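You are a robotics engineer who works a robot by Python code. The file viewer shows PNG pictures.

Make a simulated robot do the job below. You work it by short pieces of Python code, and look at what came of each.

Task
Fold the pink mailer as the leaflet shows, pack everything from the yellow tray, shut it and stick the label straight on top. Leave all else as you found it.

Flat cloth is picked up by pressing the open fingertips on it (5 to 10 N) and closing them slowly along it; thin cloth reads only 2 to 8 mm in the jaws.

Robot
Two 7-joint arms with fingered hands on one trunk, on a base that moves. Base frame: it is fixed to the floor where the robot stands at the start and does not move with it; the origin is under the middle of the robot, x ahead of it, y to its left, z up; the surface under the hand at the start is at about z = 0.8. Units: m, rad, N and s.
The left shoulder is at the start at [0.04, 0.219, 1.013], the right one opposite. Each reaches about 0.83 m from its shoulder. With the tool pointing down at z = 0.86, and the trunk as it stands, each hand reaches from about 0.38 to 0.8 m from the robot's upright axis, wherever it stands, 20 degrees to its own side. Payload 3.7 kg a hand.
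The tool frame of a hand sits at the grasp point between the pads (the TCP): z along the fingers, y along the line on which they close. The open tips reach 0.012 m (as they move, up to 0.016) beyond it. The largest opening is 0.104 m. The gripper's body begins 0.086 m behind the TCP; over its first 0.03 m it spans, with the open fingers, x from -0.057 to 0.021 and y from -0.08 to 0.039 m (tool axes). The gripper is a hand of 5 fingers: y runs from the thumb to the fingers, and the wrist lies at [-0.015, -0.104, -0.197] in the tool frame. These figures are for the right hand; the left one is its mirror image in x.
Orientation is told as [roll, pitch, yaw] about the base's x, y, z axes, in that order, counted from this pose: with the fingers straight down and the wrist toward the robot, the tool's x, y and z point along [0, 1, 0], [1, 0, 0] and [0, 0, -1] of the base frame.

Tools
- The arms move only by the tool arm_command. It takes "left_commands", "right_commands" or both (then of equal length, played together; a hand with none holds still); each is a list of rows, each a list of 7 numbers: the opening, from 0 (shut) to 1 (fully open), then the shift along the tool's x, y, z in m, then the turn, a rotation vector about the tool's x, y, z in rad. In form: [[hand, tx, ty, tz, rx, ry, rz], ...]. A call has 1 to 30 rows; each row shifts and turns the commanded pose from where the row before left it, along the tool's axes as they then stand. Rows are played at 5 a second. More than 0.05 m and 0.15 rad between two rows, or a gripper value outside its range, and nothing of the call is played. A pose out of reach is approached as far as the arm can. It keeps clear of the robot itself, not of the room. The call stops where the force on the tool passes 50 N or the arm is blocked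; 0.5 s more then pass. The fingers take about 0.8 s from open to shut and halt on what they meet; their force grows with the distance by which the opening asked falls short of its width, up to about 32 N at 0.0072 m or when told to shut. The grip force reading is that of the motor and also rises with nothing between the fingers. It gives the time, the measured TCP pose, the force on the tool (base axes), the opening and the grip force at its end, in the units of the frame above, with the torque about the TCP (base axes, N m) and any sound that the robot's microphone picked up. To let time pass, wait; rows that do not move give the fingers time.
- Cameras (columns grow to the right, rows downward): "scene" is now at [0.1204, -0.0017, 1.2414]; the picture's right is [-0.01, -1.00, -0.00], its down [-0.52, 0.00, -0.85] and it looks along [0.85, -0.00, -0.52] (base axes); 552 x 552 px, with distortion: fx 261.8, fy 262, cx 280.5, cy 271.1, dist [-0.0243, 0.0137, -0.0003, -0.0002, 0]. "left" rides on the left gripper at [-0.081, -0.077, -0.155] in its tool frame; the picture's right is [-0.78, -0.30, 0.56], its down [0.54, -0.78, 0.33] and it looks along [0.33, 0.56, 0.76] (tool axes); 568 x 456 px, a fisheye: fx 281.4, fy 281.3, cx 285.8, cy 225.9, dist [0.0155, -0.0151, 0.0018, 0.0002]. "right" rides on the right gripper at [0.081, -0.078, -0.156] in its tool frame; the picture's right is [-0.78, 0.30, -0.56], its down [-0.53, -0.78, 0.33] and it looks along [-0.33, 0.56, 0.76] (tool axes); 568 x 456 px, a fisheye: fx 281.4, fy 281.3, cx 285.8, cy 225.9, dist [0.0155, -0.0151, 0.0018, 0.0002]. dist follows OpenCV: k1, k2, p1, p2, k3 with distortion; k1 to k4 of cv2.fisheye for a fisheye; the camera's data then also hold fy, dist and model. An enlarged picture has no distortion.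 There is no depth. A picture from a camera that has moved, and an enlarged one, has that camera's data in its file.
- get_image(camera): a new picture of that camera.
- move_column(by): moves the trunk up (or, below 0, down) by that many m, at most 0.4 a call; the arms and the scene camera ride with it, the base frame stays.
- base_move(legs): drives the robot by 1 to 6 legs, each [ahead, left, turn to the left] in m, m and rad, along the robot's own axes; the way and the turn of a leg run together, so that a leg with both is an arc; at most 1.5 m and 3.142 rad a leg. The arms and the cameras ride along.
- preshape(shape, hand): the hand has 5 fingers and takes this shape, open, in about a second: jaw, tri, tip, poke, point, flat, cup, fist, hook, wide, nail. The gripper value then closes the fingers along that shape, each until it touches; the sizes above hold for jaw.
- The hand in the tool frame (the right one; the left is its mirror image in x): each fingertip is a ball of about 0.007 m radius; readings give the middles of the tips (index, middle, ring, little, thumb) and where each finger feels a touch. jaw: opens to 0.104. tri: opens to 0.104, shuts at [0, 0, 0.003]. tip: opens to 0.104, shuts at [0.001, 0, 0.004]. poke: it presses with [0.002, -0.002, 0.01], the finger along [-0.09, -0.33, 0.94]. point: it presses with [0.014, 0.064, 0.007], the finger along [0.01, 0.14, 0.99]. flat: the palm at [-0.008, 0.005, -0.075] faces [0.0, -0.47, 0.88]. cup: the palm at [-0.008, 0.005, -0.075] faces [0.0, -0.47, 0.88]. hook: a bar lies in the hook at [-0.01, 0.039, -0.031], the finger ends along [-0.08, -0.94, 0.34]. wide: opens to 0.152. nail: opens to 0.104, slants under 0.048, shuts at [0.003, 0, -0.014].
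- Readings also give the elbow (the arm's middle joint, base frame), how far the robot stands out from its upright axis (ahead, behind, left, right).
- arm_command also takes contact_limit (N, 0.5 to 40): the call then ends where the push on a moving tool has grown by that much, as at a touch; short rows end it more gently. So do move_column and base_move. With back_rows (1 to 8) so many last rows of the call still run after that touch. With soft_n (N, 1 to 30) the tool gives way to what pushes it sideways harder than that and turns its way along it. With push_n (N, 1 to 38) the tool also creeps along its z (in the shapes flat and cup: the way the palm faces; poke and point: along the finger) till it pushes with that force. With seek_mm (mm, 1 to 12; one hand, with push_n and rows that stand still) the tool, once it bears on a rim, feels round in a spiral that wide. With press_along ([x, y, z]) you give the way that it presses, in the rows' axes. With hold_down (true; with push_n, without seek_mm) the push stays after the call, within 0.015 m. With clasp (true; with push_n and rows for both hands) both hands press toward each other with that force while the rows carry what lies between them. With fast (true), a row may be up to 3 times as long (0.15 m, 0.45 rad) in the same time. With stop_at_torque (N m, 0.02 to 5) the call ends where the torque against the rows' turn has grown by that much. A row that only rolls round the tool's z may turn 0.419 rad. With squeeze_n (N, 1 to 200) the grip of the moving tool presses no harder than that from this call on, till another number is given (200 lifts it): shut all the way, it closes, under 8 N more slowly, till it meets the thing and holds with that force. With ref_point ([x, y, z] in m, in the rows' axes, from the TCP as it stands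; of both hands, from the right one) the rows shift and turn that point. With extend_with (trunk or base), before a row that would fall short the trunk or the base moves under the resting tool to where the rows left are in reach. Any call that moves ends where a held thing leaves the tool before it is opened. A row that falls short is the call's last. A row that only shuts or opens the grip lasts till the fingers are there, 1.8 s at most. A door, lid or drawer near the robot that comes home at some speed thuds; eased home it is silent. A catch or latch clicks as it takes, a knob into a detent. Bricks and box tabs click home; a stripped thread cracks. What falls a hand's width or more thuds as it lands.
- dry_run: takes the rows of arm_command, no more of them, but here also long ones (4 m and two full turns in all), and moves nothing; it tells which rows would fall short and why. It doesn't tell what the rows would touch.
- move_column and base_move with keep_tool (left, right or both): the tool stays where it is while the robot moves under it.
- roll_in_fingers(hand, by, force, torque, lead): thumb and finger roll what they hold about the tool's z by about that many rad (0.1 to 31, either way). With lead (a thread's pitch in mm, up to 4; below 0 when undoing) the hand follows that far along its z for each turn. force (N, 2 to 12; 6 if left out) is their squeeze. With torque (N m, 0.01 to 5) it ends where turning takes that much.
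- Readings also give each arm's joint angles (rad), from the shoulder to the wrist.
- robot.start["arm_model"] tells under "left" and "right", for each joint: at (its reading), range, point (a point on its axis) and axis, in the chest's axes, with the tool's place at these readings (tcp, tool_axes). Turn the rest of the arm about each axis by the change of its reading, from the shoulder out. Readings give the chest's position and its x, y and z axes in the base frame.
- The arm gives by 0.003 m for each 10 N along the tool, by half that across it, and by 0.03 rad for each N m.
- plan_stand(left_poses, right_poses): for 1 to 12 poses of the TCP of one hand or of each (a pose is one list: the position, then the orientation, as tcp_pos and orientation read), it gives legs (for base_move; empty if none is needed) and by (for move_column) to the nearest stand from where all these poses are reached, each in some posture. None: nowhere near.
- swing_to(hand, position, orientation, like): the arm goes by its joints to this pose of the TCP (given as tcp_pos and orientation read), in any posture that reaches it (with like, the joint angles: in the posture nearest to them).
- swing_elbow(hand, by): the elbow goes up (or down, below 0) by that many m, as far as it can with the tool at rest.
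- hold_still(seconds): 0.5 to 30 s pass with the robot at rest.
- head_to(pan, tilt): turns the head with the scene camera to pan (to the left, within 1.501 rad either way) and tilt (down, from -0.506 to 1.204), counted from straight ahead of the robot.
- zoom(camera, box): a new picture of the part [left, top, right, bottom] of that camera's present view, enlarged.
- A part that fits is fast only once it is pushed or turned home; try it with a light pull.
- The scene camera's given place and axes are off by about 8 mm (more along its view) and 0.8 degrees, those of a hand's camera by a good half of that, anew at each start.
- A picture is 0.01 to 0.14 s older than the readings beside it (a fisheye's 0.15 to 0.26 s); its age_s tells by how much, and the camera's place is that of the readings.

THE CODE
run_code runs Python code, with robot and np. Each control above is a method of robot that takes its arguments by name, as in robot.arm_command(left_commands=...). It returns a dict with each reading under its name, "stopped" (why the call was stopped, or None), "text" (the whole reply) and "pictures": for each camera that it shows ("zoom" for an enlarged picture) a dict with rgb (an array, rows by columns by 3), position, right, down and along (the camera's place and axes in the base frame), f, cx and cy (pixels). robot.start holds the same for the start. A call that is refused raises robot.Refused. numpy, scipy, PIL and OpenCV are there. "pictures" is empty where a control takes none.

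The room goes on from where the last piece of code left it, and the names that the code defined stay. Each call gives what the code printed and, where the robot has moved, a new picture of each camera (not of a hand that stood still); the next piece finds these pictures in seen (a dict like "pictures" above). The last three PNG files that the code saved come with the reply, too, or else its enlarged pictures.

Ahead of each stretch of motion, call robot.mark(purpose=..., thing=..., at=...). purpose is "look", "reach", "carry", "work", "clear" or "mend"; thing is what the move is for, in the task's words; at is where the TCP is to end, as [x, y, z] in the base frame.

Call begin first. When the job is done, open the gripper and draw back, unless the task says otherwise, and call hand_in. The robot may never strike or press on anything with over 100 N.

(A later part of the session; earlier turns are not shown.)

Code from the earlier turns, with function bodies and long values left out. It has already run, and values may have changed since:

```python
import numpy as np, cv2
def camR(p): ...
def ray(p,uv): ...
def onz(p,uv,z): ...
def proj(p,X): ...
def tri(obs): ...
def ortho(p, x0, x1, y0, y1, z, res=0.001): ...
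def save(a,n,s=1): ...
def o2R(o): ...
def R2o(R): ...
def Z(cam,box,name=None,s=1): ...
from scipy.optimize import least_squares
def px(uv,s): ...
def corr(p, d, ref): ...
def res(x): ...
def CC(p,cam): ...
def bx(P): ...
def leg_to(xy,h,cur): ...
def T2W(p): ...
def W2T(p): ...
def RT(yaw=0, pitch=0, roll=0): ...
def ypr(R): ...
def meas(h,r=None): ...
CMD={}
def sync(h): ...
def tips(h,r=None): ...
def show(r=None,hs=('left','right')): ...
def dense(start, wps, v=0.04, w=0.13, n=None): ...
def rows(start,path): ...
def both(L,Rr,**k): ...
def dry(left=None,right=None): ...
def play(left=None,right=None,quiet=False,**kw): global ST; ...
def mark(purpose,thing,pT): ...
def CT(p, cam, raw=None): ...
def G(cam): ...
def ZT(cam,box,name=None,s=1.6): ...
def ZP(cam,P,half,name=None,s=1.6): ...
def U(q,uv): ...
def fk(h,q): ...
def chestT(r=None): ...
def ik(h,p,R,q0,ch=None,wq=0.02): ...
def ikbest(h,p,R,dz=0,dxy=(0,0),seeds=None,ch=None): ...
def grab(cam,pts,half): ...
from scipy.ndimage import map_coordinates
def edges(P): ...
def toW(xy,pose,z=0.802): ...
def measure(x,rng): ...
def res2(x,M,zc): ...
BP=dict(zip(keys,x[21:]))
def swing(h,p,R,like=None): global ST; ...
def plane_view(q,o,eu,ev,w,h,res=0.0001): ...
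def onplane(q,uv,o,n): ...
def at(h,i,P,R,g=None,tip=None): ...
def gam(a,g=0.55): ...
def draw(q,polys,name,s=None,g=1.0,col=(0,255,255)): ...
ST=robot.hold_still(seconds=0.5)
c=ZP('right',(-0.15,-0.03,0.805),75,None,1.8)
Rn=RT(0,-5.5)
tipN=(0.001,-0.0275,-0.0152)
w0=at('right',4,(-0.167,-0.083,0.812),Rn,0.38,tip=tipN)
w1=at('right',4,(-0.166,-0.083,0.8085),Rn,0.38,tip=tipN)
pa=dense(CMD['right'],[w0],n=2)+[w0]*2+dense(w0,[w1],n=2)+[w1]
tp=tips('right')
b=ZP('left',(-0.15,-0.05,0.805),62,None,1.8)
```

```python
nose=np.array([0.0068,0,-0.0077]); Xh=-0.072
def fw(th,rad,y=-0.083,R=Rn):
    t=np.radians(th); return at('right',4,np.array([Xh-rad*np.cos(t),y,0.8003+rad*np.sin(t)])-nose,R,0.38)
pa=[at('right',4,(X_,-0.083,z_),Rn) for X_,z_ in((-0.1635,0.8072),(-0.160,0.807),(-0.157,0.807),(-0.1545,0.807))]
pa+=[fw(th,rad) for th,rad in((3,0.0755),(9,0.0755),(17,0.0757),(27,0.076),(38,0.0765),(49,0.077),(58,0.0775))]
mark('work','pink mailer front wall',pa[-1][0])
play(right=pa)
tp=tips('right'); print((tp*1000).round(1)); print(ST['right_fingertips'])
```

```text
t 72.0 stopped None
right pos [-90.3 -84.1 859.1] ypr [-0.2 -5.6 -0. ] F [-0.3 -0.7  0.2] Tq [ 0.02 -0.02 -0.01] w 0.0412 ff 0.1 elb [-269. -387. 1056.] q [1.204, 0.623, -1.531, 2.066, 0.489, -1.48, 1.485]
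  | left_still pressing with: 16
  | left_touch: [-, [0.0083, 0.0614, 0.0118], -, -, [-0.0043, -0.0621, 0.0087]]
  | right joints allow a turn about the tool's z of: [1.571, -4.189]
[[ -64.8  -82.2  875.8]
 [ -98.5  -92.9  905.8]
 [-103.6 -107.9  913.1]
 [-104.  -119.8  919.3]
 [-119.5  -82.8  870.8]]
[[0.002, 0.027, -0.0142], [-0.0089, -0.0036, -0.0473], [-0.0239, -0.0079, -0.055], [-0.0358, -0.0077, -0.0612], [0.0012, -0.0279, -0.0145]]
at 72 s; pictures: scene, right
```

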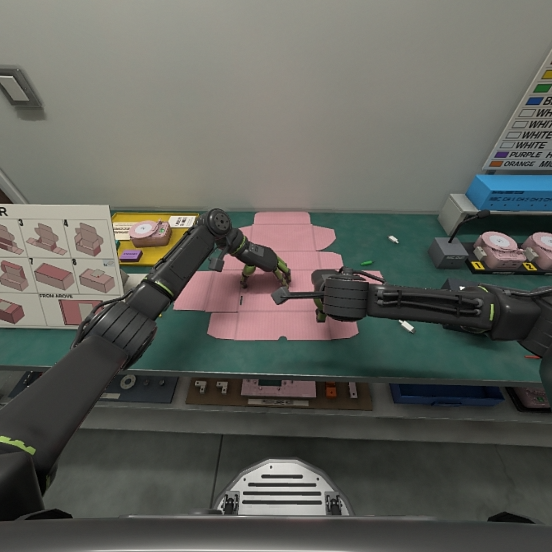

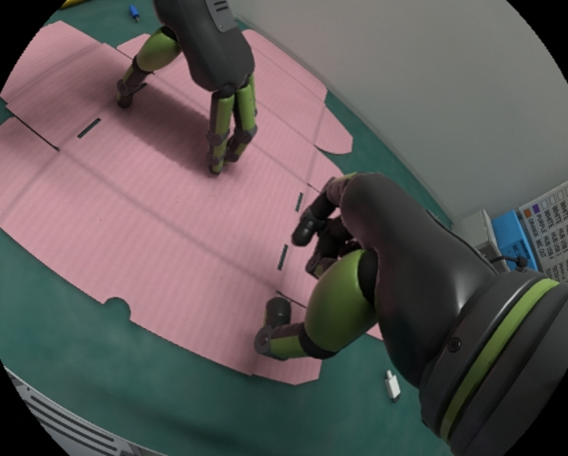

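```python
b=ZP('left',(-0.15,-0.05,0.805),62,None,1.8); draw(b,[[(-0.1545,-0.115,0.8025),(-0.1545,-0.012,0.8025)]],'z1.png',g=0.7)
c=ZP('right',(-0.15,-0.03,0.805),75,None,1.8); draw(c,[[(-0.1545,-0.115,0.8025),(-0.1545,-0.012,0.8025)]],'z2.png',g=0.7)
d=ZP('scene',(-0.15,0.0,0.805),46,None,1.8); draw(d,[[(-0.1545,-0.115,0.8025),(-0.1545,0.115,0.8025)]],'z3.png',g=0.8)
```

```text
at 77 s; pictures: z1.png, z2.png, z3.png
```

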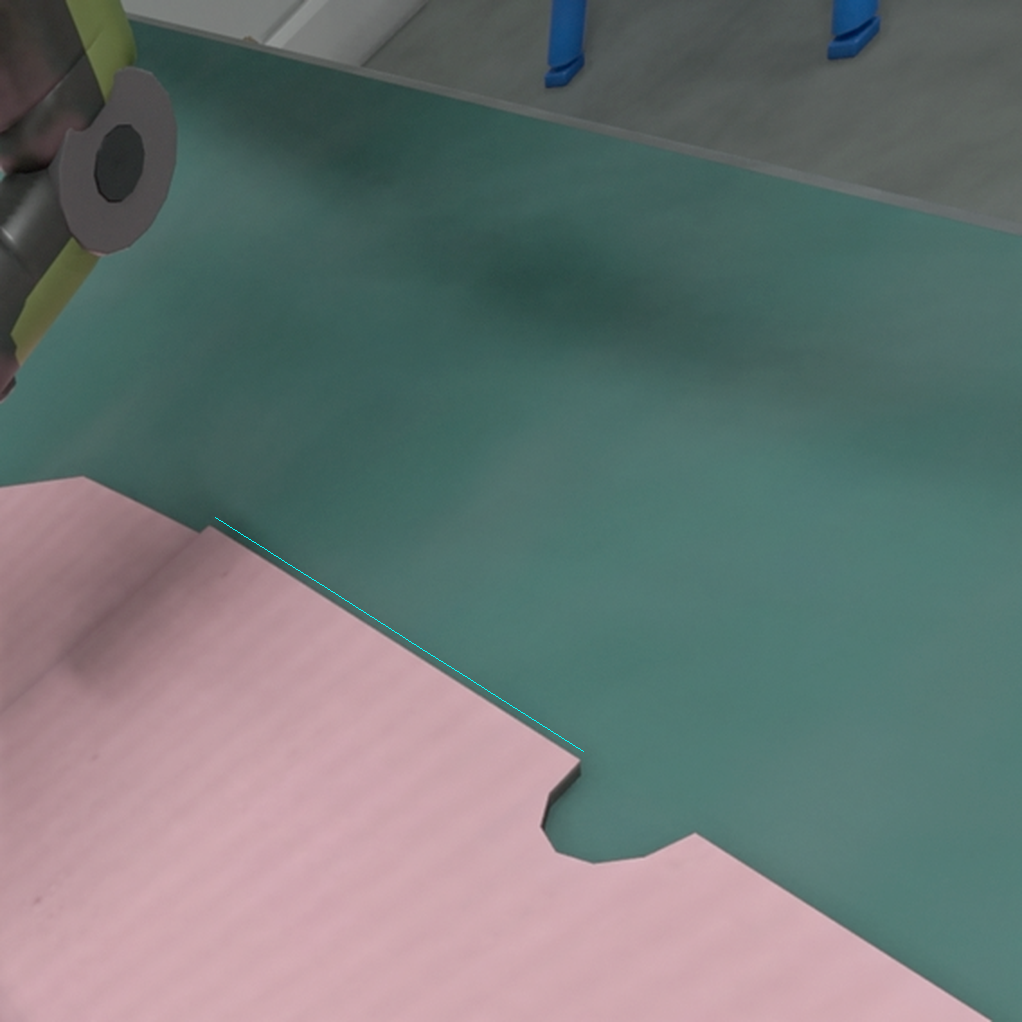

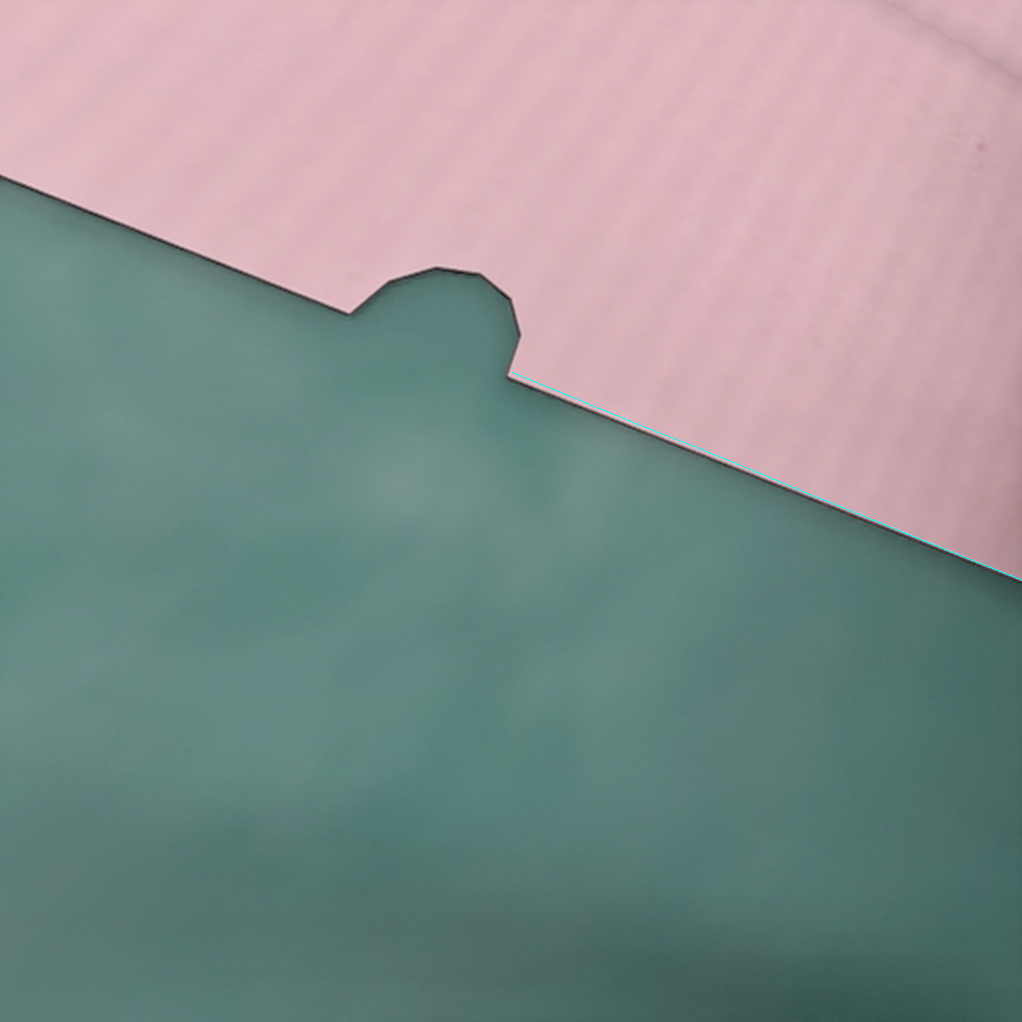

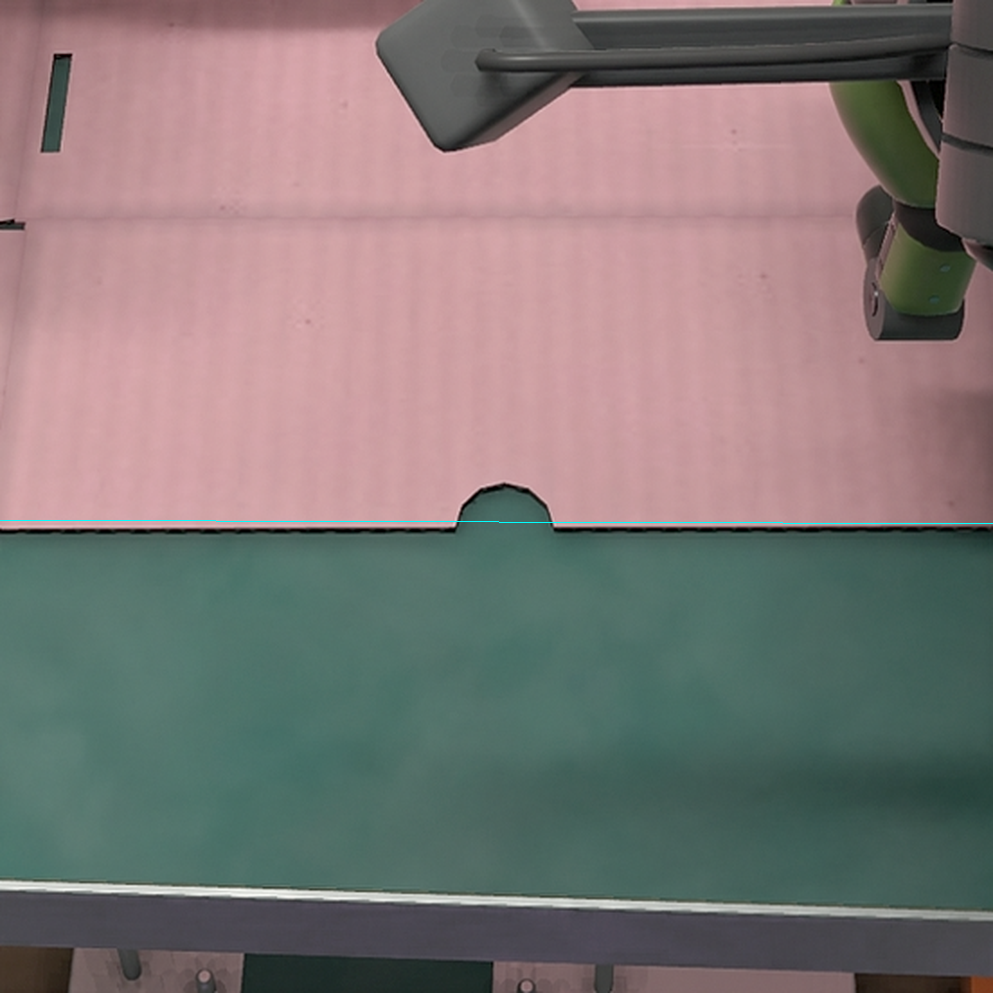

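```python
gs=G('scene'); save(ortho(gs,-0.30,0.40,-0.45,0.45,0.801,0.0009),'z1.png')
print('edge',onz(d,px([(0,882),(992,911)],1.8),0.8).round(4))
e1=ZP('scene',(-0.10,-0.29,0.803),46,'z2.png',1.6); e2=ZP('scene',(-0.08,0.31,0.803),46,'z3.png',1.6)
```

```text
edge [[-0.2341  0.101   0.8   ]
 [-0.239  -0.0994  0.8   ]]
at 82 s; pictures: z1.png, z2.png, z3.png
```

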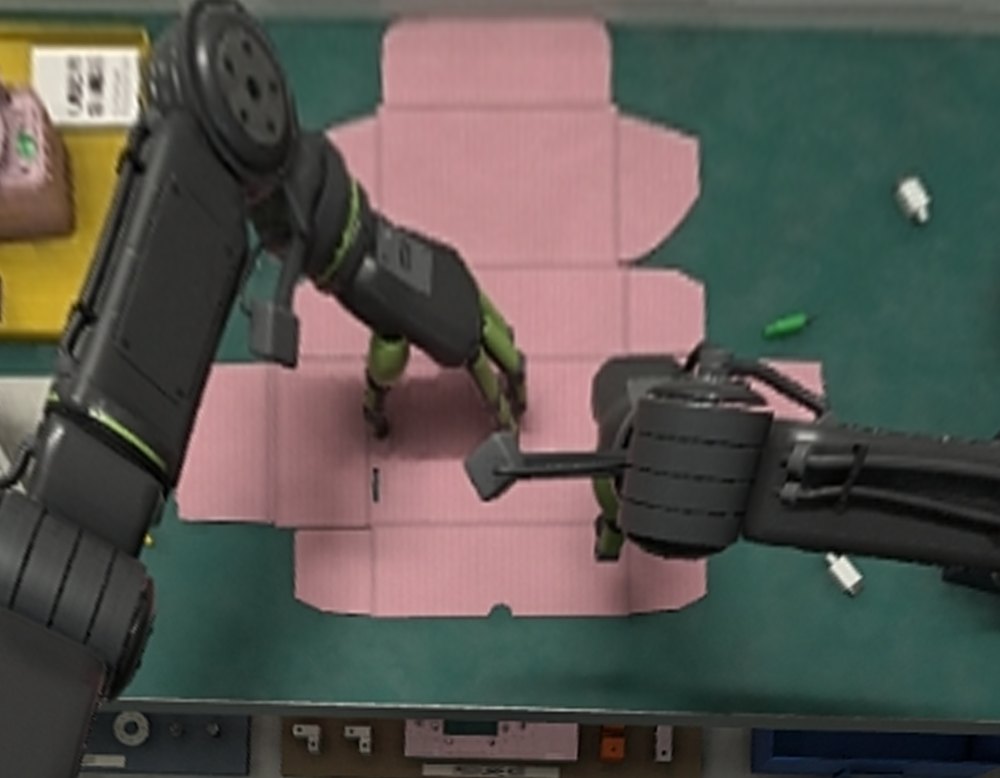

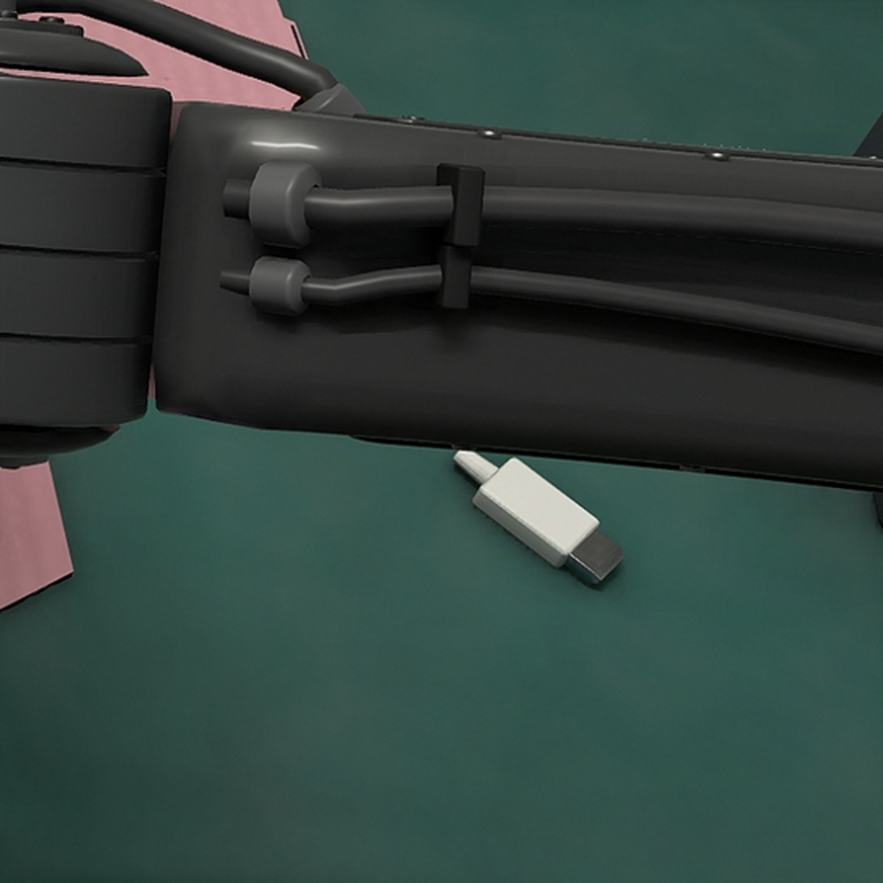

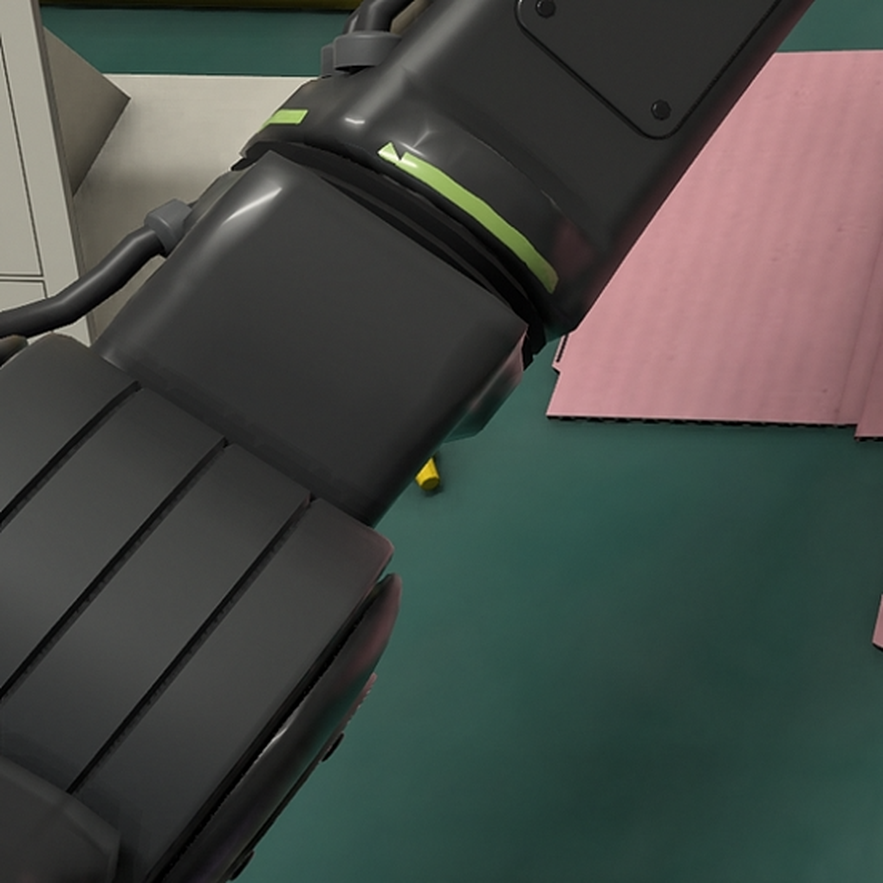

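```python
print('white',onz(e1,px([(455,457),(473,497),(600,585)],1.6),0.803).round(4),'yellow',onz(e2,px((440,480),1.6),0.803).round(4))
sync('left')
mark('carry','pink mailer',CMD['left'][0]+[-0.108,0.01,0])
play(left=[CMD['left']]*4,push_n=6,hold_down=True)
ST=robot.base_move(legs=[[-0.108,0.0105,0.0]]); sync('left'); sync('right'); show()
gs=G('scene'); save(ortho(gs,-0.35,0.35,-0.45,0.45,0.801,0.0009),'z1.png')
```

```text
white [[-0.1024 -0.2928  0.803 ]
 [-0.1146 -0.2938  0.803 ]
 [-0.1403 -0.318   0.803 ]] yellow [-0.0907  0.3097  0.803 ]
t 83.7 stopped None
left pos [  8.1  49.  813.1] ypr [-90.   -1.    0.3] F [ 0.4 -1.3  5.1] Tq [-0.28 -0.06  0.01] w 0.0995 ff 0.0 elb [-253.  264.  993.] q [0.99, 0.178, -0.719, 0.908, 1.285, -1.407, -1.176]
  | left_mean force: [-0.2, 0.41, 8.99]
  | left_still pressing with: 6
  | left_touch: [-, [0.0077, 0.0638, 0.0106], -, -, -]
  | right_mean force: [0.04, -0.31, 0.26]
  | left joints allow a turn about the tool's z of: [0.349, -2.967]
t 85.5 stopped None
left pos [-99.7  60.2 813.8] ypr [-90.3  -1.1   0.2] F [-2.6  2.3  8.5] Tq [-0.48 -0.08 -0.14] w 0.0988 ff 0.0 elb [-356.  275.  997.] q [0.991, 0.178, -0.719, 0.902, 1.288, -1.41, -1.183]
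right pos [-196.5  -74.7  861.1] ypr [-0.3 -5.6 -0.2] F [0.  0.  0.2] Tq [-0.03 -0.02  0.01] w 0.0412 ff 0.1 elb [-378. -376. 1060.] q [1.204, 0.623, -1.531, 2.07, 0.487, -1.484, 1.487]
  | left_touch: [-, [0.0101, 0.0613, 0.0122], -, -, -]
at 86 s; pictures: scene, right, left, z1.png
```

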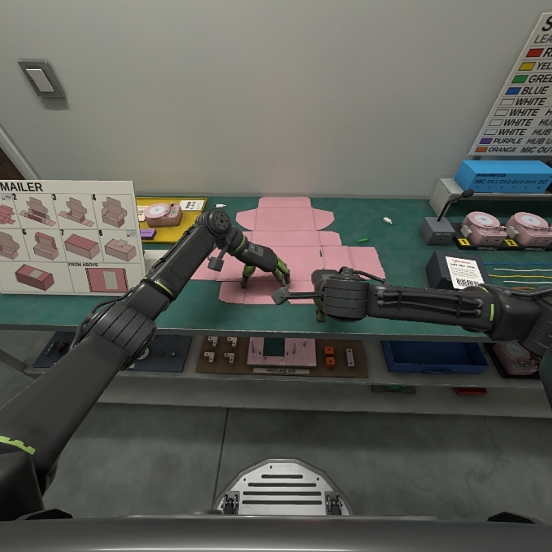

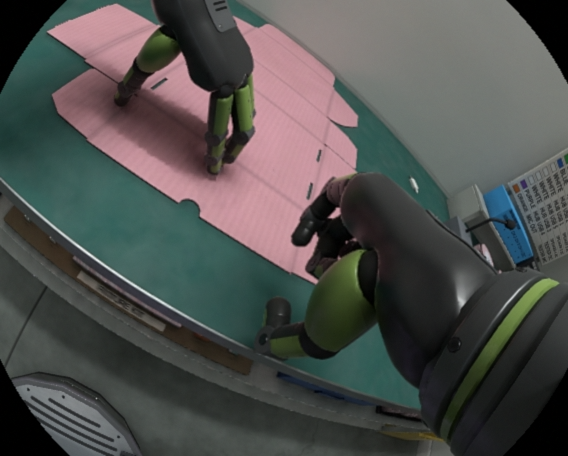

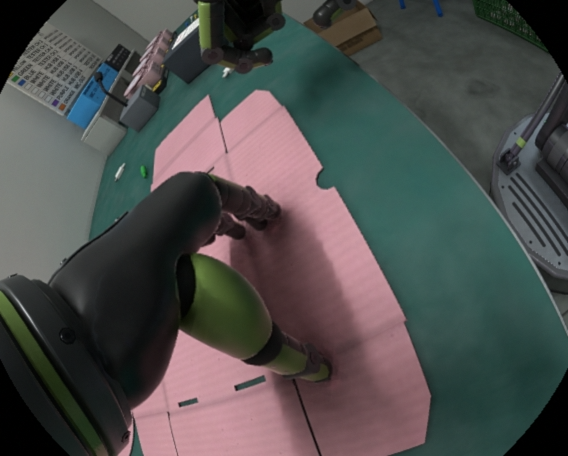

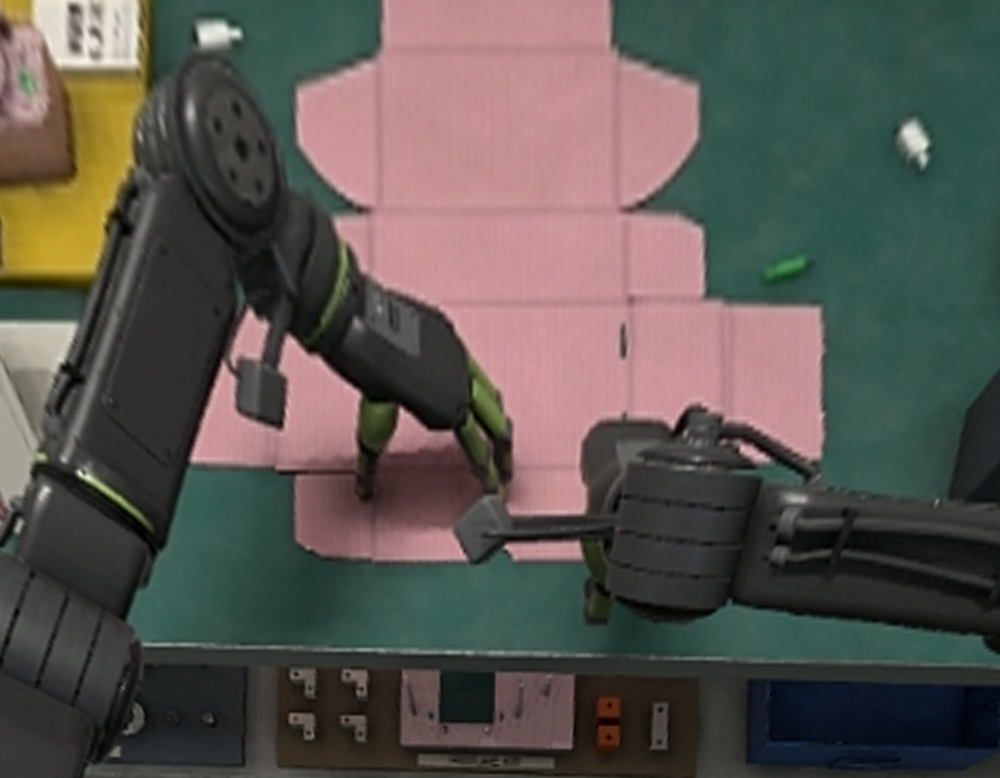

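```python
CMD['left'][2]=1.0
wl=[np.array([-0.06,0.075,0.835]),RT(-80,0,0),1.0]
wr=at('right',4,(-0.29,-0.10,0.86),RT(15,-15),0.38)
for ro in(-15,15): print(ro, RT(-85,0,ro)@np.array([0.015,-0.104,-0.197]))
L,Rr=both([[np.array([-0.097,0.061,0.828]),RT(-88),1.0],wl],[wr],v=0.025)
print(dry(L,Rr))
mark('mend','pink mailer',wl[0])
play(L,Rr)
ST=robot.preshape(shape='wide',hand='left'); show(); print(ST['left_fingertips'])
a=ZP('right',meas('left')[0]+[0,0,0.02],110,'z1.png',1.6)
```

```text
-15 [0.05616289 0.10931088 0.1864051 ]
15 [-0.04542377  0.1004232   0.19416967]
every row is in reach
left fingertips at the last pose, as now bent (base frame): [[0.594, -0.074, 0.832], [0.609, -0.076, 0.831], [0.627, -0.08, 0.835], [0.642, -0.08, 0.854], [0.617, 0.041, 0.833]]
right fingertips at the last pose, as now bent (base frame): [[0.387, -0.111, 0.873], [0.348, -0.119, 0.897], [0.341, -0.134, 0.904], [0.338, -0.146, 0.91], [0.333, -0.109, 0.86]]
t 87.3 stopped None
left pos [-60.6  74.5 834.5] ypr [-80.2   0.2  -0.1] F [ 0.5 -0.  -0.5] Tq [-0.03 -0.03  0.  ] w 0.0988 ff 0.0 elb [-348.  269. 1016.] q [1.075, 0.157, -0.696, 0.785, 1.241, -1.363, -1.082]
right pos [-259.9  -92.2  852.6] ypr [ 14.8 -15.    0.2] F [-0.   0.1  0. ] Tq [ 0.02  0.02 -0.03] w 0.0412 ff 0.0 elb [-433. -438. 1051.] q [1.105, 0.862, -1.662, 2.363, 0.133, -1.288, 1.461]
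  | left joints allow a turn about the tool's z of: [0.175, -2.793]
  | right joints allow a turn about the tool's z of: [0.873, -1.222]
t 88.2 stopped None
left pos [-60.7  74.4 834.6] ypr [-80.4   0.1   0. ] F [ 0.8  0.8 -1. ] Tq [0.03 0.   0.  ] w 0.1504 ff 0.0 elb [-348.  269. 1016.] q [1.075, 0.157, -0.696, 0.787, 1.241, -1.363, -1.082]
right pos [-260.1  -92.2  852.6] ypr [ 14.8 -15.    0.2] F [ 0.6 -0.1  0.1] Tq [ 0.02 -0.    0.02] w 0.0412 ff 0.0 elb [-433. -438. 1051.] q [1.105, 0.862, -1.662, 2.363, 0.133, -1.288, 1.461]
[[-0.0058, 0.0823, -0.0128], [0.0111, 0.0817, -0.0129], [0.0279, 0.0801, -0.0137], [0.0443, 0.0728, -0.032], [-0.0015, -0.0825, -0.0151]]
at 88 s; pictures: scene, right, left, z1.png
```

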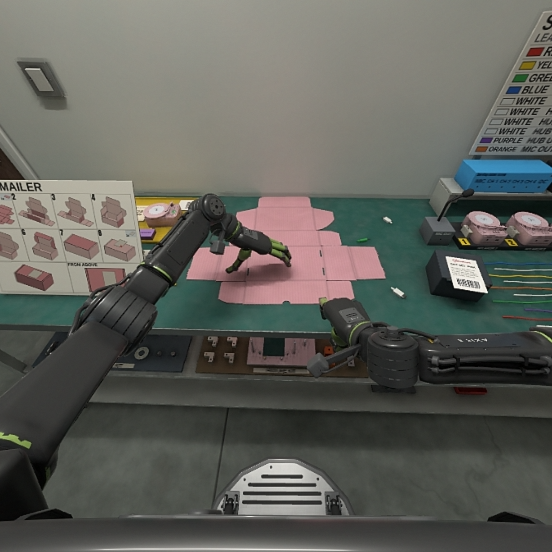

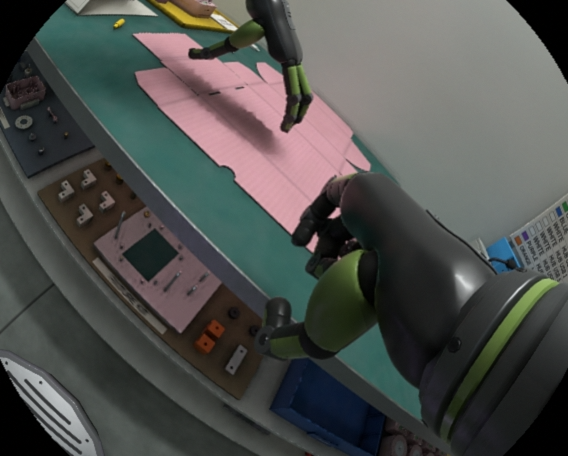

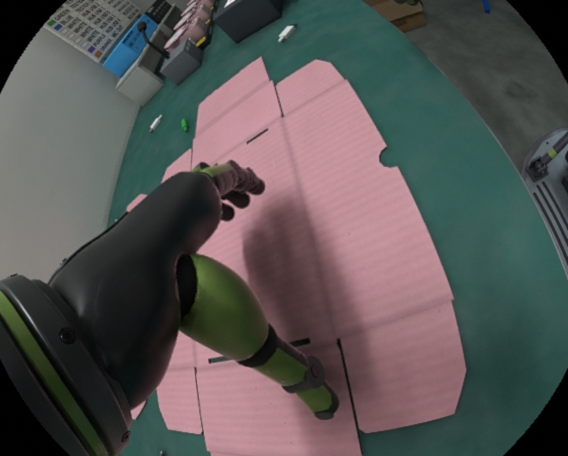

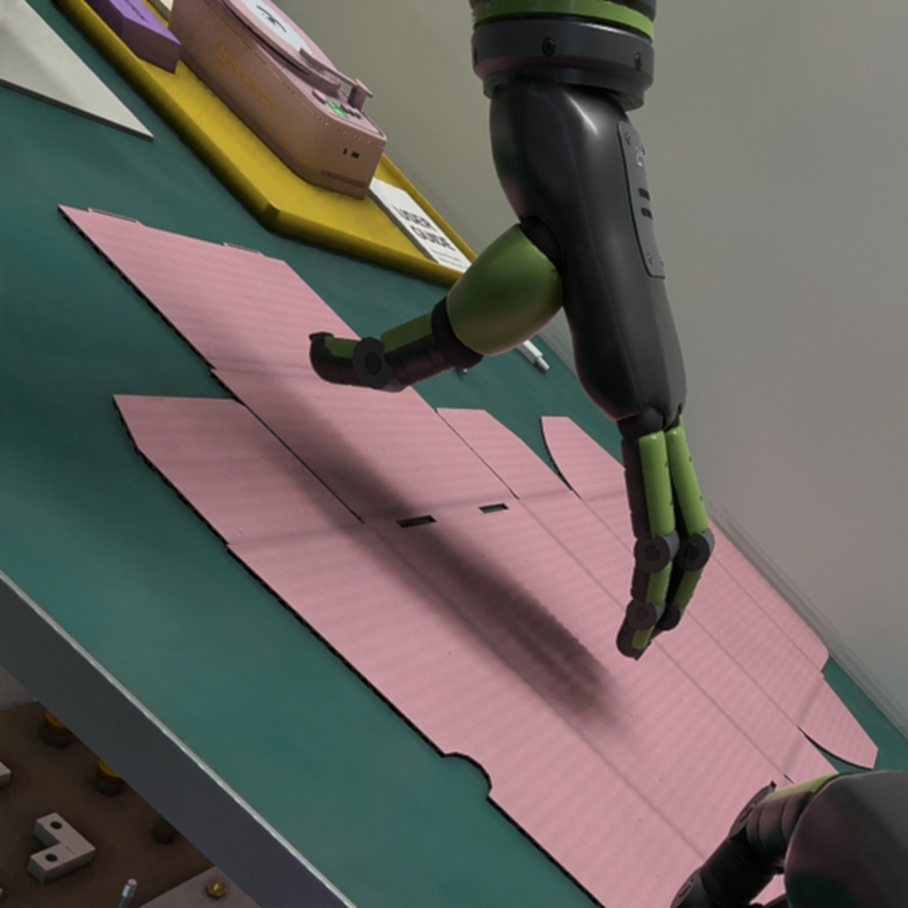

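```python
mid=(-0.0036,0,-0.014)
R1=RT(-87,-1.2,15); R2=RT(-87,-1.2,2)
w1=at('left',0,(-0.008,0.075,0.816),R1,1.0,tip=mid); w2=at('left',0,(-0.008,0.075,0.8095),R1,1.0,tip=mid)
pa=dense(CMD['left'],[w1,w2+[0.004]],v=0.02)
print(dry(left=pa))
mark('reach','pink mailer',w2[0])
play(left=pa+[w2],contact_limit=3) if False else play(left=pa)
play(left=[CMD['left']]*4,push_n=6)
print((tips('left')*1000).round(1))
```

```text
every row is in reach
left fingertips at the last pose, as now bent (base frame): [[0.634, -0.112, 0.809], [0.649, -0.116, 0.814], [0.666, -0.119, 0.819], [0.678, -0.114, 0.84], [0.682, 0.046, 0.809]]
t 89.8 stopped None
left pos [5.000e-01 7.380e+01 7.969e+02] ypr [-87.3  -1.   15.1] F [-0.2  0.2  0.3] Tq [0.07 0.01 0.  ] w 0.1517 ff 0.0 elb [-327.  213. 1059.] q [1.236, -0.024, -0.709, 0.183, 1.361, -1.089, -1.705]
  | left_touch: [-, -, -, -, [-0.0028, -0.0835, -0.009]]
  | left joints allow a turn about the tool's z of: [0.0, 0.0]
t 90.9 stopped None
left pos [7.000e-01 7.370e+01 7.944e+02] ypr [-87.2  -1.   15.1] F [-0.3  1.6  3.4] Tq [0.14 0.03 0.  ] w 0.1519 ff 0.1 elb [-330.  211. 1061.] q [1.23, -0.024, -0.709, 0.188, 1.358, -1.087, -1.702]
  | left_mean force: [-0.17, 0.32, 3.66]
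  | left_touch: [[-0.0071, 0.0822, -0.0096], -, -, -, [-0.0007, -0.0834, -0.0107]]
  | left hand out of reach, approached as far as the arm can: row 3 (row 3: the arm is stretched; short by 0.0 m and 0.0 rad)
  | right_mean force: [-0.17, 0.05, 0.21]
  | left joints allow a turn about the tool's z of: [0.0, 0.0]
[[ -5.4  -8.1 809. ]
 [ 11.4  -8.5 811.2]
 [ 26.9  -7.1 819.7]
 [ 38.5  -1.3 844.4]
 [ -7.3 157.9 808.5]]
at 91 s; pictures: scene, left
```

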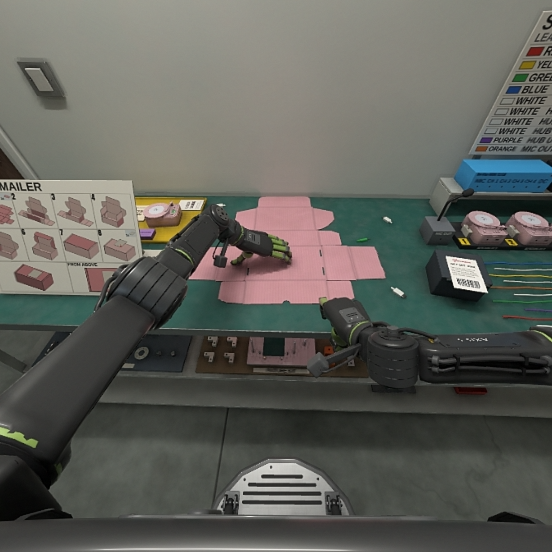

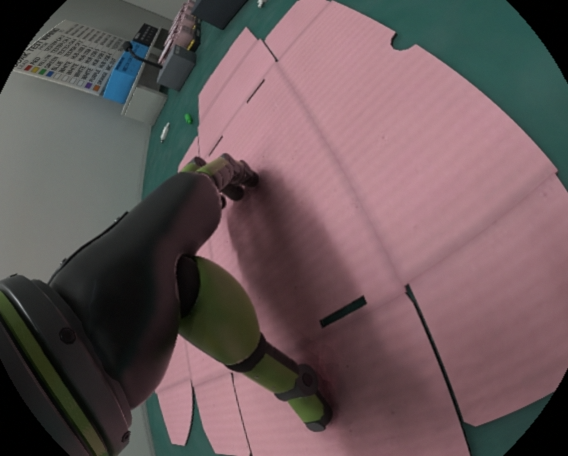

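```python
p,R=meas('left'); m0=p+R@np.array(mid); print(m0)
R1=RT(-87,-0.8,13); R2=RT(-87,-0.8,3)
w1=at('left',0,m0+[-0.025,0.007,-0.0005],R1,1.0,tip=mid); w2=at('left',0,m0+[-0.106,0.010,0.0],R2,1.0,tip=mid)
pa=dense(CMD['left'],[w1,w2],v=0.01)
mark('carry','pink mailer',w2[0])
play(left=pa,push_n=5)
print((tips('left')*1000).round(1))
gs=G('scene'); save(ortho(gs,-0.35,0.35,-0.45,0.45,0.801,0.0009),'z1.png')
```

```text
[-0.00639174  0.07356251  0.80697352]
t 91.6 stopped None
left pos [ -1.1  74.7 796.2] ypr [-87.5  -0.9  14.6] F [ 1.9 -0.6  5.6] Tq [ 0.29  0.08 -0.04] w 0.1519 ff 0.1 elb [-327.  212. 1059.] q [1.227, -0.019, -0.71, 0.202, 1.354, -1.098, -1.691]
  | left_touch: [[-0.0066, 0.083, -0.0092], -, -, -, [0.0001, -0.0836, -0.0094]]
  | left hand out of reach, approached as far as the arm can: row 1 (row 1: joint 4 at its end (1 is at the shoulder); short by 0.007 m and 0.017 rad)
  | left joints allow a turn about the tool's z of: [0.0, 0.0]
[[-7.000e+00 -8.500e+00  8.094e+02]
 [ 9.400e+00 -7.600e+00  8.126e+02]
 [ 2.500e+01 -6.300e+00  8.210e+02]
 [ 3.690e+01 -6.000e-01  8.456e+02]
 [-8.200e+00  1.583e+02  8.093e+02]]
at 92 s; pictures: scene, z1.png
```

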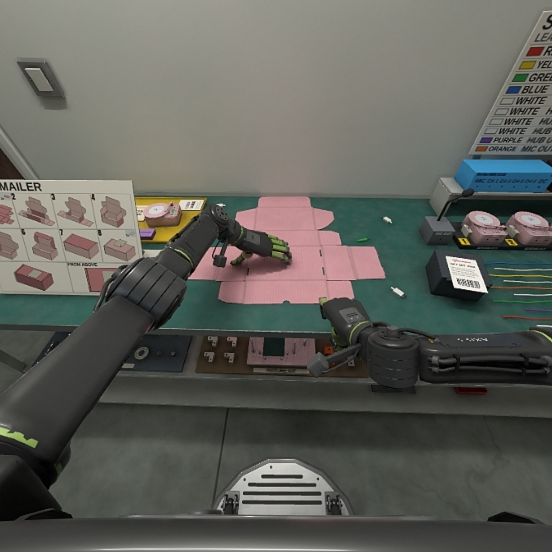

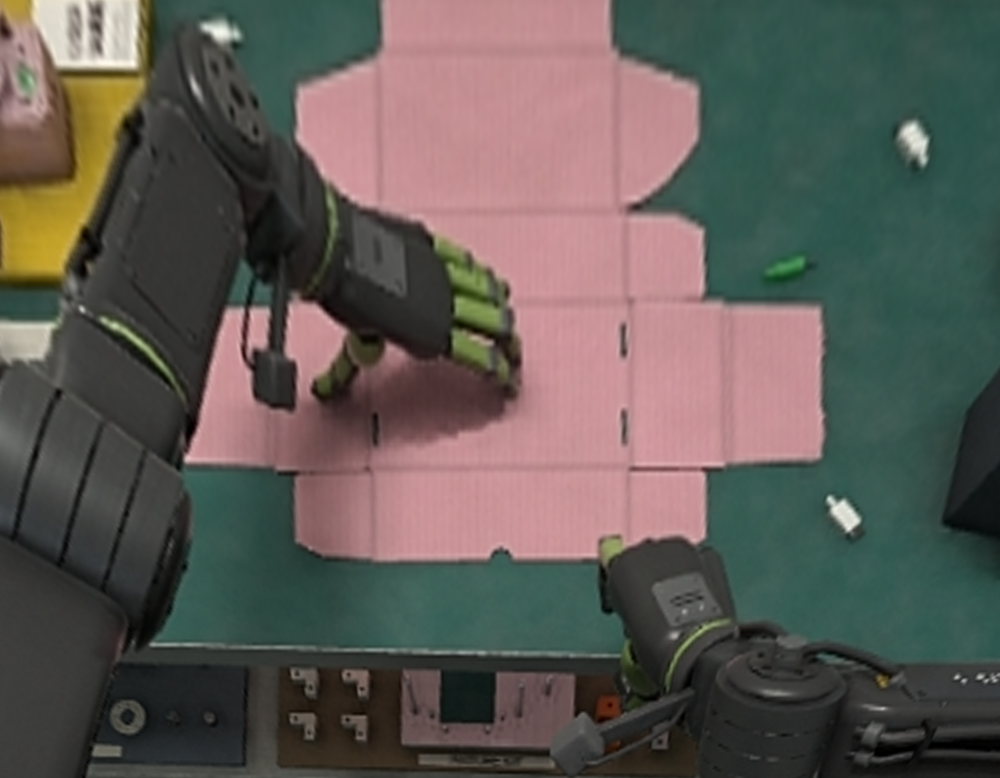

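```python
sync('left'); p,R=meas('left'); m0=p+R@np.array(mid); print(m0)
R1=RT(-87,-0.7,15.5); R2=RT(-87,-0.7,4)
w0=at('left',0,m0+[-0.006,0.002,0],R1,1.0,tip=mid); w1=at('left',0,m0+[-0.035,0.008,0],R1,1.0,tip=mid); w2=at('left',0,m0+[-0.104,0.009,0.0],R2,1.0,tip=mid)
pa=dense(CMD['left'],[w0],n=2)+dense(w0,[w1,w2],v=0.01)
t_=dry(left=pa); print(t_)
if 'every row' in t_:
    mark('carry','pink mailer',w2[0])
    play(left=pa,push_n=5)
    print((tips('left')*1000).round(1))
    gs=G('scene'); save(ortho(gs,-0.35,0.35,-0.45,0.45,0.801,0.0009),'z1.png')
```

```text
[-0.00806885  0.07453698  0.80884479]
every row is in reach
left fingertips at the last pose, as now bent (base frame): [[0.534, -0.07, 0.807], [0.55, -0.075, 0.807], [0.567, -0.079, 0.812], [0.584, -0.078, 0.834], [0.584, 0.089, 0.805]]
t 94.7 stopped None
left pos [-105.6   82.3  793.2] ypr [-86.6  -0.9   4.5] F [3.1 1.5 7.9] Tq [-0.03  0.05 -0.1 ] w 0.1517 ff 0.1 elb [-383.  311.  972.] q [0.895, 0.302, -0.764, 1.1, 1.29, -1.295, -1.11]
  | left_touch: [[-0.0081, 0.081, -0.0078], [0.007, 0.0889, -0.0066], -, -, [0.0004, -0.0838, -0.0094]]
  | left joints allow a turn about the tool's z of: [0.698, -2.967]
[[-1.088e+02  4.000e-01  8.081e+02]
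 [-9.070e+01  2.000e-01  8.091e+02]
 [-7.450e+01  1.900e+00  8.138e+02]
 [-5.860e+01  8.000e+00  8.359e+02]
 [-1.117e+02  1.672e+02  8.073e+02]]
at 95 s; pictures: scene, left, z1.png
```

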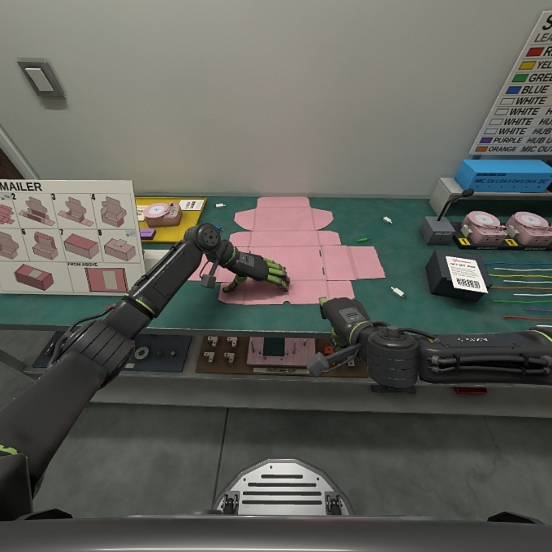

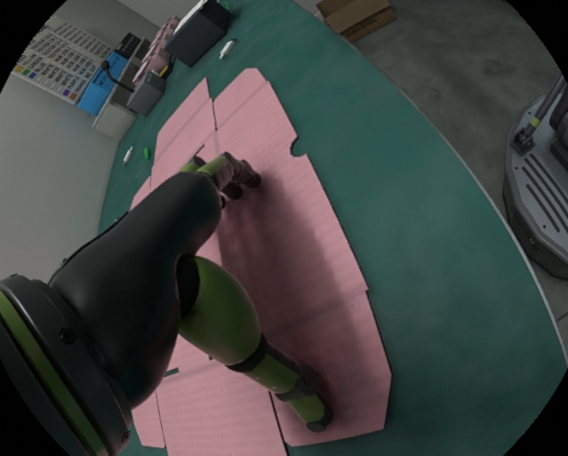

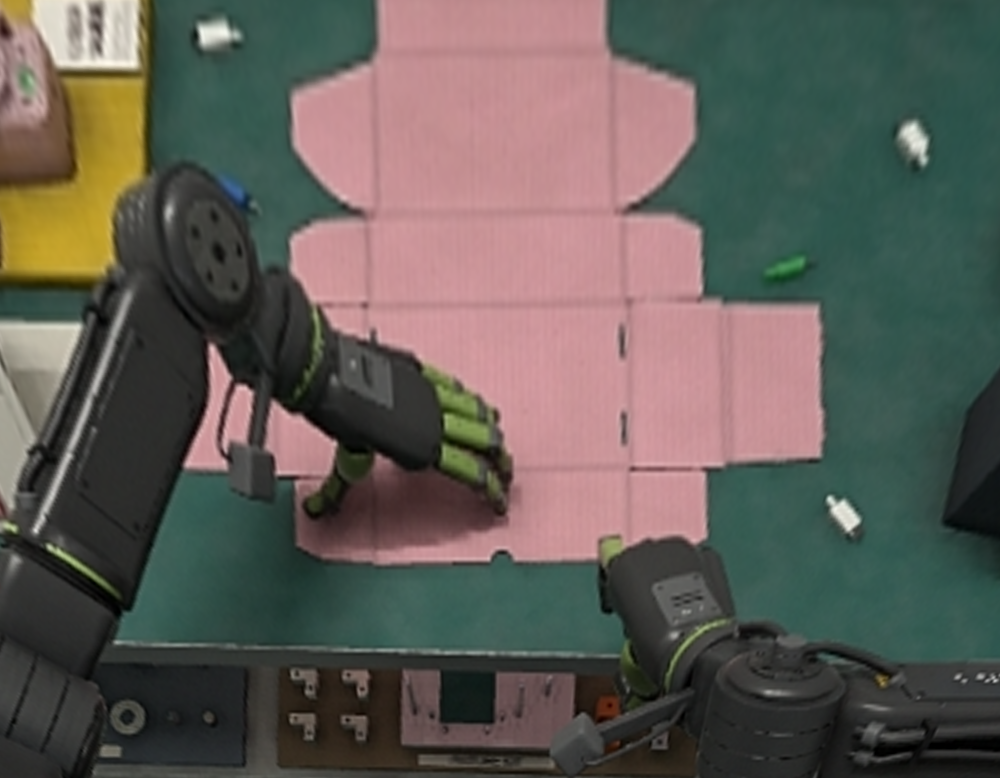

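```python
BPm={k:v*1000 for k,v in BP.items()}
def fit_blank(qs,pose0,sel=None,z=0.802,rngs=(0.012,0.005,0.003)):
    E=edges(BPm); pose=np.array(pose0,float)
    if sel is not None: E=np.array([e for e in E if sel(e)])
    for rng in rngs:
        M=[]
        for k,q in enumerate(qs):
            im=q['rgb'].astype(float); H,W=im.shape[:2]
            for j,(a,b,ins) in enumerate(E):
                if min((toW(a,pose,z)-q['position'])@q['along'],(toW(b,pose,z)-q['position'])@q['along'])<0.05: continue
                d=(b-a)/np.linalg.norm(b-a); n=np.array([-d[1],d[0]]); n*=-np.sign(n@(ins-a))
                for t in np.linspace(0.15,0.85,5):
                    o=np.linspace(-rng,rng,121); uv=proj(q,toW(a+(b-a)*t+o[:,None]*n,pose,z))
                    if uv.min()<2 or uv[:,0].max()>W-3 or uv[:,1].max()>H-3: continue
                    Rr=map_coordinates(im[...,0],uv.T[::-1],order=1); Gg=map_coordinates(im[...,1],uv.T[::-1],order=1)
                    if not(Rr[0]>110 and Rr[0]-Gg[0]>30) or Rr.min()>75: continue
                    if not (Gg-Rr).max()>15: continue
                    th=(Rr[:8].mean()+Rr.min())/2; i=np.argmax(Rr<th)
                    if i<4: continue
                    M.append((j,*onz(q,uv[i-1]+(Rr[i-1]-th)/(Rr[i-1]-Rr[i])*(uv[i]-uv[i-1]),z)[:2]))
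        M=np.array(M); j=M[:,0].astype(int)
        def f(p):
            a=toW(E[j,0],p)[:,:2]; b=toW(E[j,1],p)[:,:2]; d=b-a; d/=np.linalg.norm(d,axis=1,keepdims=True); v=M[:,1:]-a
            return (d[:,0]*v[:,1]-d[:,1]*v[:,0])/0.0005
        s=least_squares(f,pose,loss='cauchy',x_scale=0.001); pose=s.x
    print('blank',(pose[:2]*1000).round(1),'yaw',round(np.degrees(pose[2]),2),'n',len(M),'med mm',round(np.median(abs(s.fun))*0.5,2))
    return pose
qs=[ZP('scene',P,46) for P in((0,-0.2,0.802),(-0.1,0.1,0.802),(0.2,0.0,0.802))]
BL=fit_blank(qs,(0.001,0.001,0.01))
save(qs[0]['rgb'],'z1.png')
def BW(p): return toW(np.array(p[:2]),BL,p[2] if len(p)>2 else 0.802)
print(BW((0.0699,0.23)),BW((0.0699,-0.23)))
RL=RT(-10,12); RR_=RT(10,8)
wl=at('left',1,BW((0.085,0.235,0.812)),RL); wr=at('right',0,BW((0.082,-0.235,0.812)),RR_)
for h,w in(('left',wl),('right',wr)):
    q,e,pts=ikbest(h,w[0],w[1]); print(h,w[0].round(3),q.round(2),round(e,4),pts[3].round(3),pts[5].round(3)); print(((w[0]+np.array(ST[h+'_fingertips'])@w[1].T)*1000).round(0))
```

```text
blank [-0.7  0.5] yaw 1.06 n 109 med mm 0.06
[0.06491452 0.23176805 0.802     ] [ 0.07338478 -0.22815396  0.802     ]
left [-0.005  0.241  0.816] [ 1.18  0.38 -1.05  0.77  1.   -1.12  0.13] 0.0 [-0.348  0.334  1.047] [-0.062  0.266  1.031]
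[[ 76. 220. 813.]
 [ 80. 237. 812.]
 [ 83. 253. 816.]
 [ 86. 271. 837.]
 [-83. 255. 849.]]
right [ 0.058 -0.24   0.802] [ 1.28  0.13 -0.62  0.14  0.77 -0.85 -0.28] 0.0112 [-0.321 -0.238  1.078] [-0.036 -0.265  1.01 ]
[[  86. -233.  812.]
 [  62. -248.  849.]
 [  62. -263.  857.]
 [  65. -275.  863.]
 [  32. -243.  820.]]
at 95 s; pictures: z1.png
```

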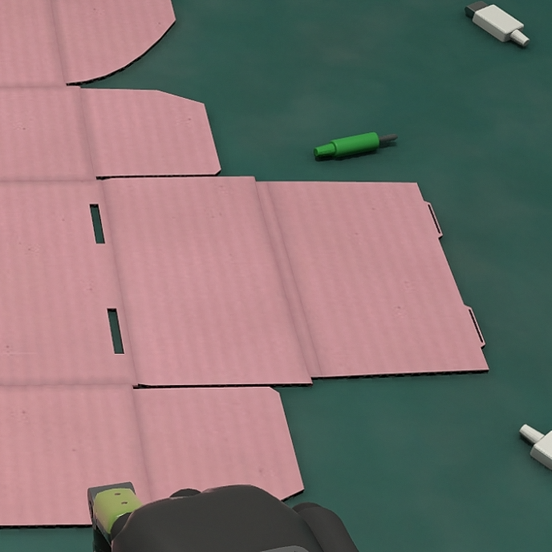

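```python
sync('left'); 
tipI=(0.0,0.0576,0.0026)
RL=RT(0,6); RR_=RT(3,5)
pl=BW((0.081,0.229)); pr=BW((0.081,-0.213))
def zed(p,z): return np.array([p[0],p[1],z])
Lw=[[CMD['left'][0]+[0.004,0.004,0.02],RT(-82,0,3),1.0],at('left',1,zed(pl,0.835),RT(-8,6),1.0),at('left',1,zed(pl,0.813),RL,1.0)+[0.012]]
Rw=[at('right',0,(-0.05,-0.18,0.87),RT(8,0),0.9,tip=tipI),at('right',0,zed(pr,0.835),RR_,1.0,tip=tipI),at('right',0,zed(pr,0.813),RR_,1.0,tip=tipI)+[0.012]]
L,Rr=both(Lw,Rw); t_=dry(L,Rr); print(len(L),t_)
for h,pa in(('left',L),('right',Rr)):
    q=np.array(ST[h+'_joint angles'])
    for p,R,g in pa: q,e,pts=ik(h,p,R,q)
    print(h,q.round(2),e,pts[3].round(3))
```

```text
13 every row is in reach
left fingertips at the last pose, as now bent (base frame): [[0.777, 0.074, 0.807], [0.785, 0.09, 0.807], [0.789, 0.107, 0.81], [0.793, 0.124, 0.831], [0.623, 0.133, 0.827]]
right fingertips at the last pose, as now bent (base frame): [[0.626, -0.323, 0.832], [0.596, -0.326, 0.867], [0.589, -0.339, 0.876], [0.586, -0.351, 0.881], [0.573, -0.309, 0.837]]
left [ 0.97  0.33 -0.71  1.    0.56 -1.19  0.38] 3.906994874845253e-06 [-0.37   0.323  0.992]
right [ 1.33  0.4  -1.51  0.74  1.24 -0.86  0.38] 1.9630468929671083e-06 [-0.336 -0.312  1.083]
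at 95 s; pictures: scene
```

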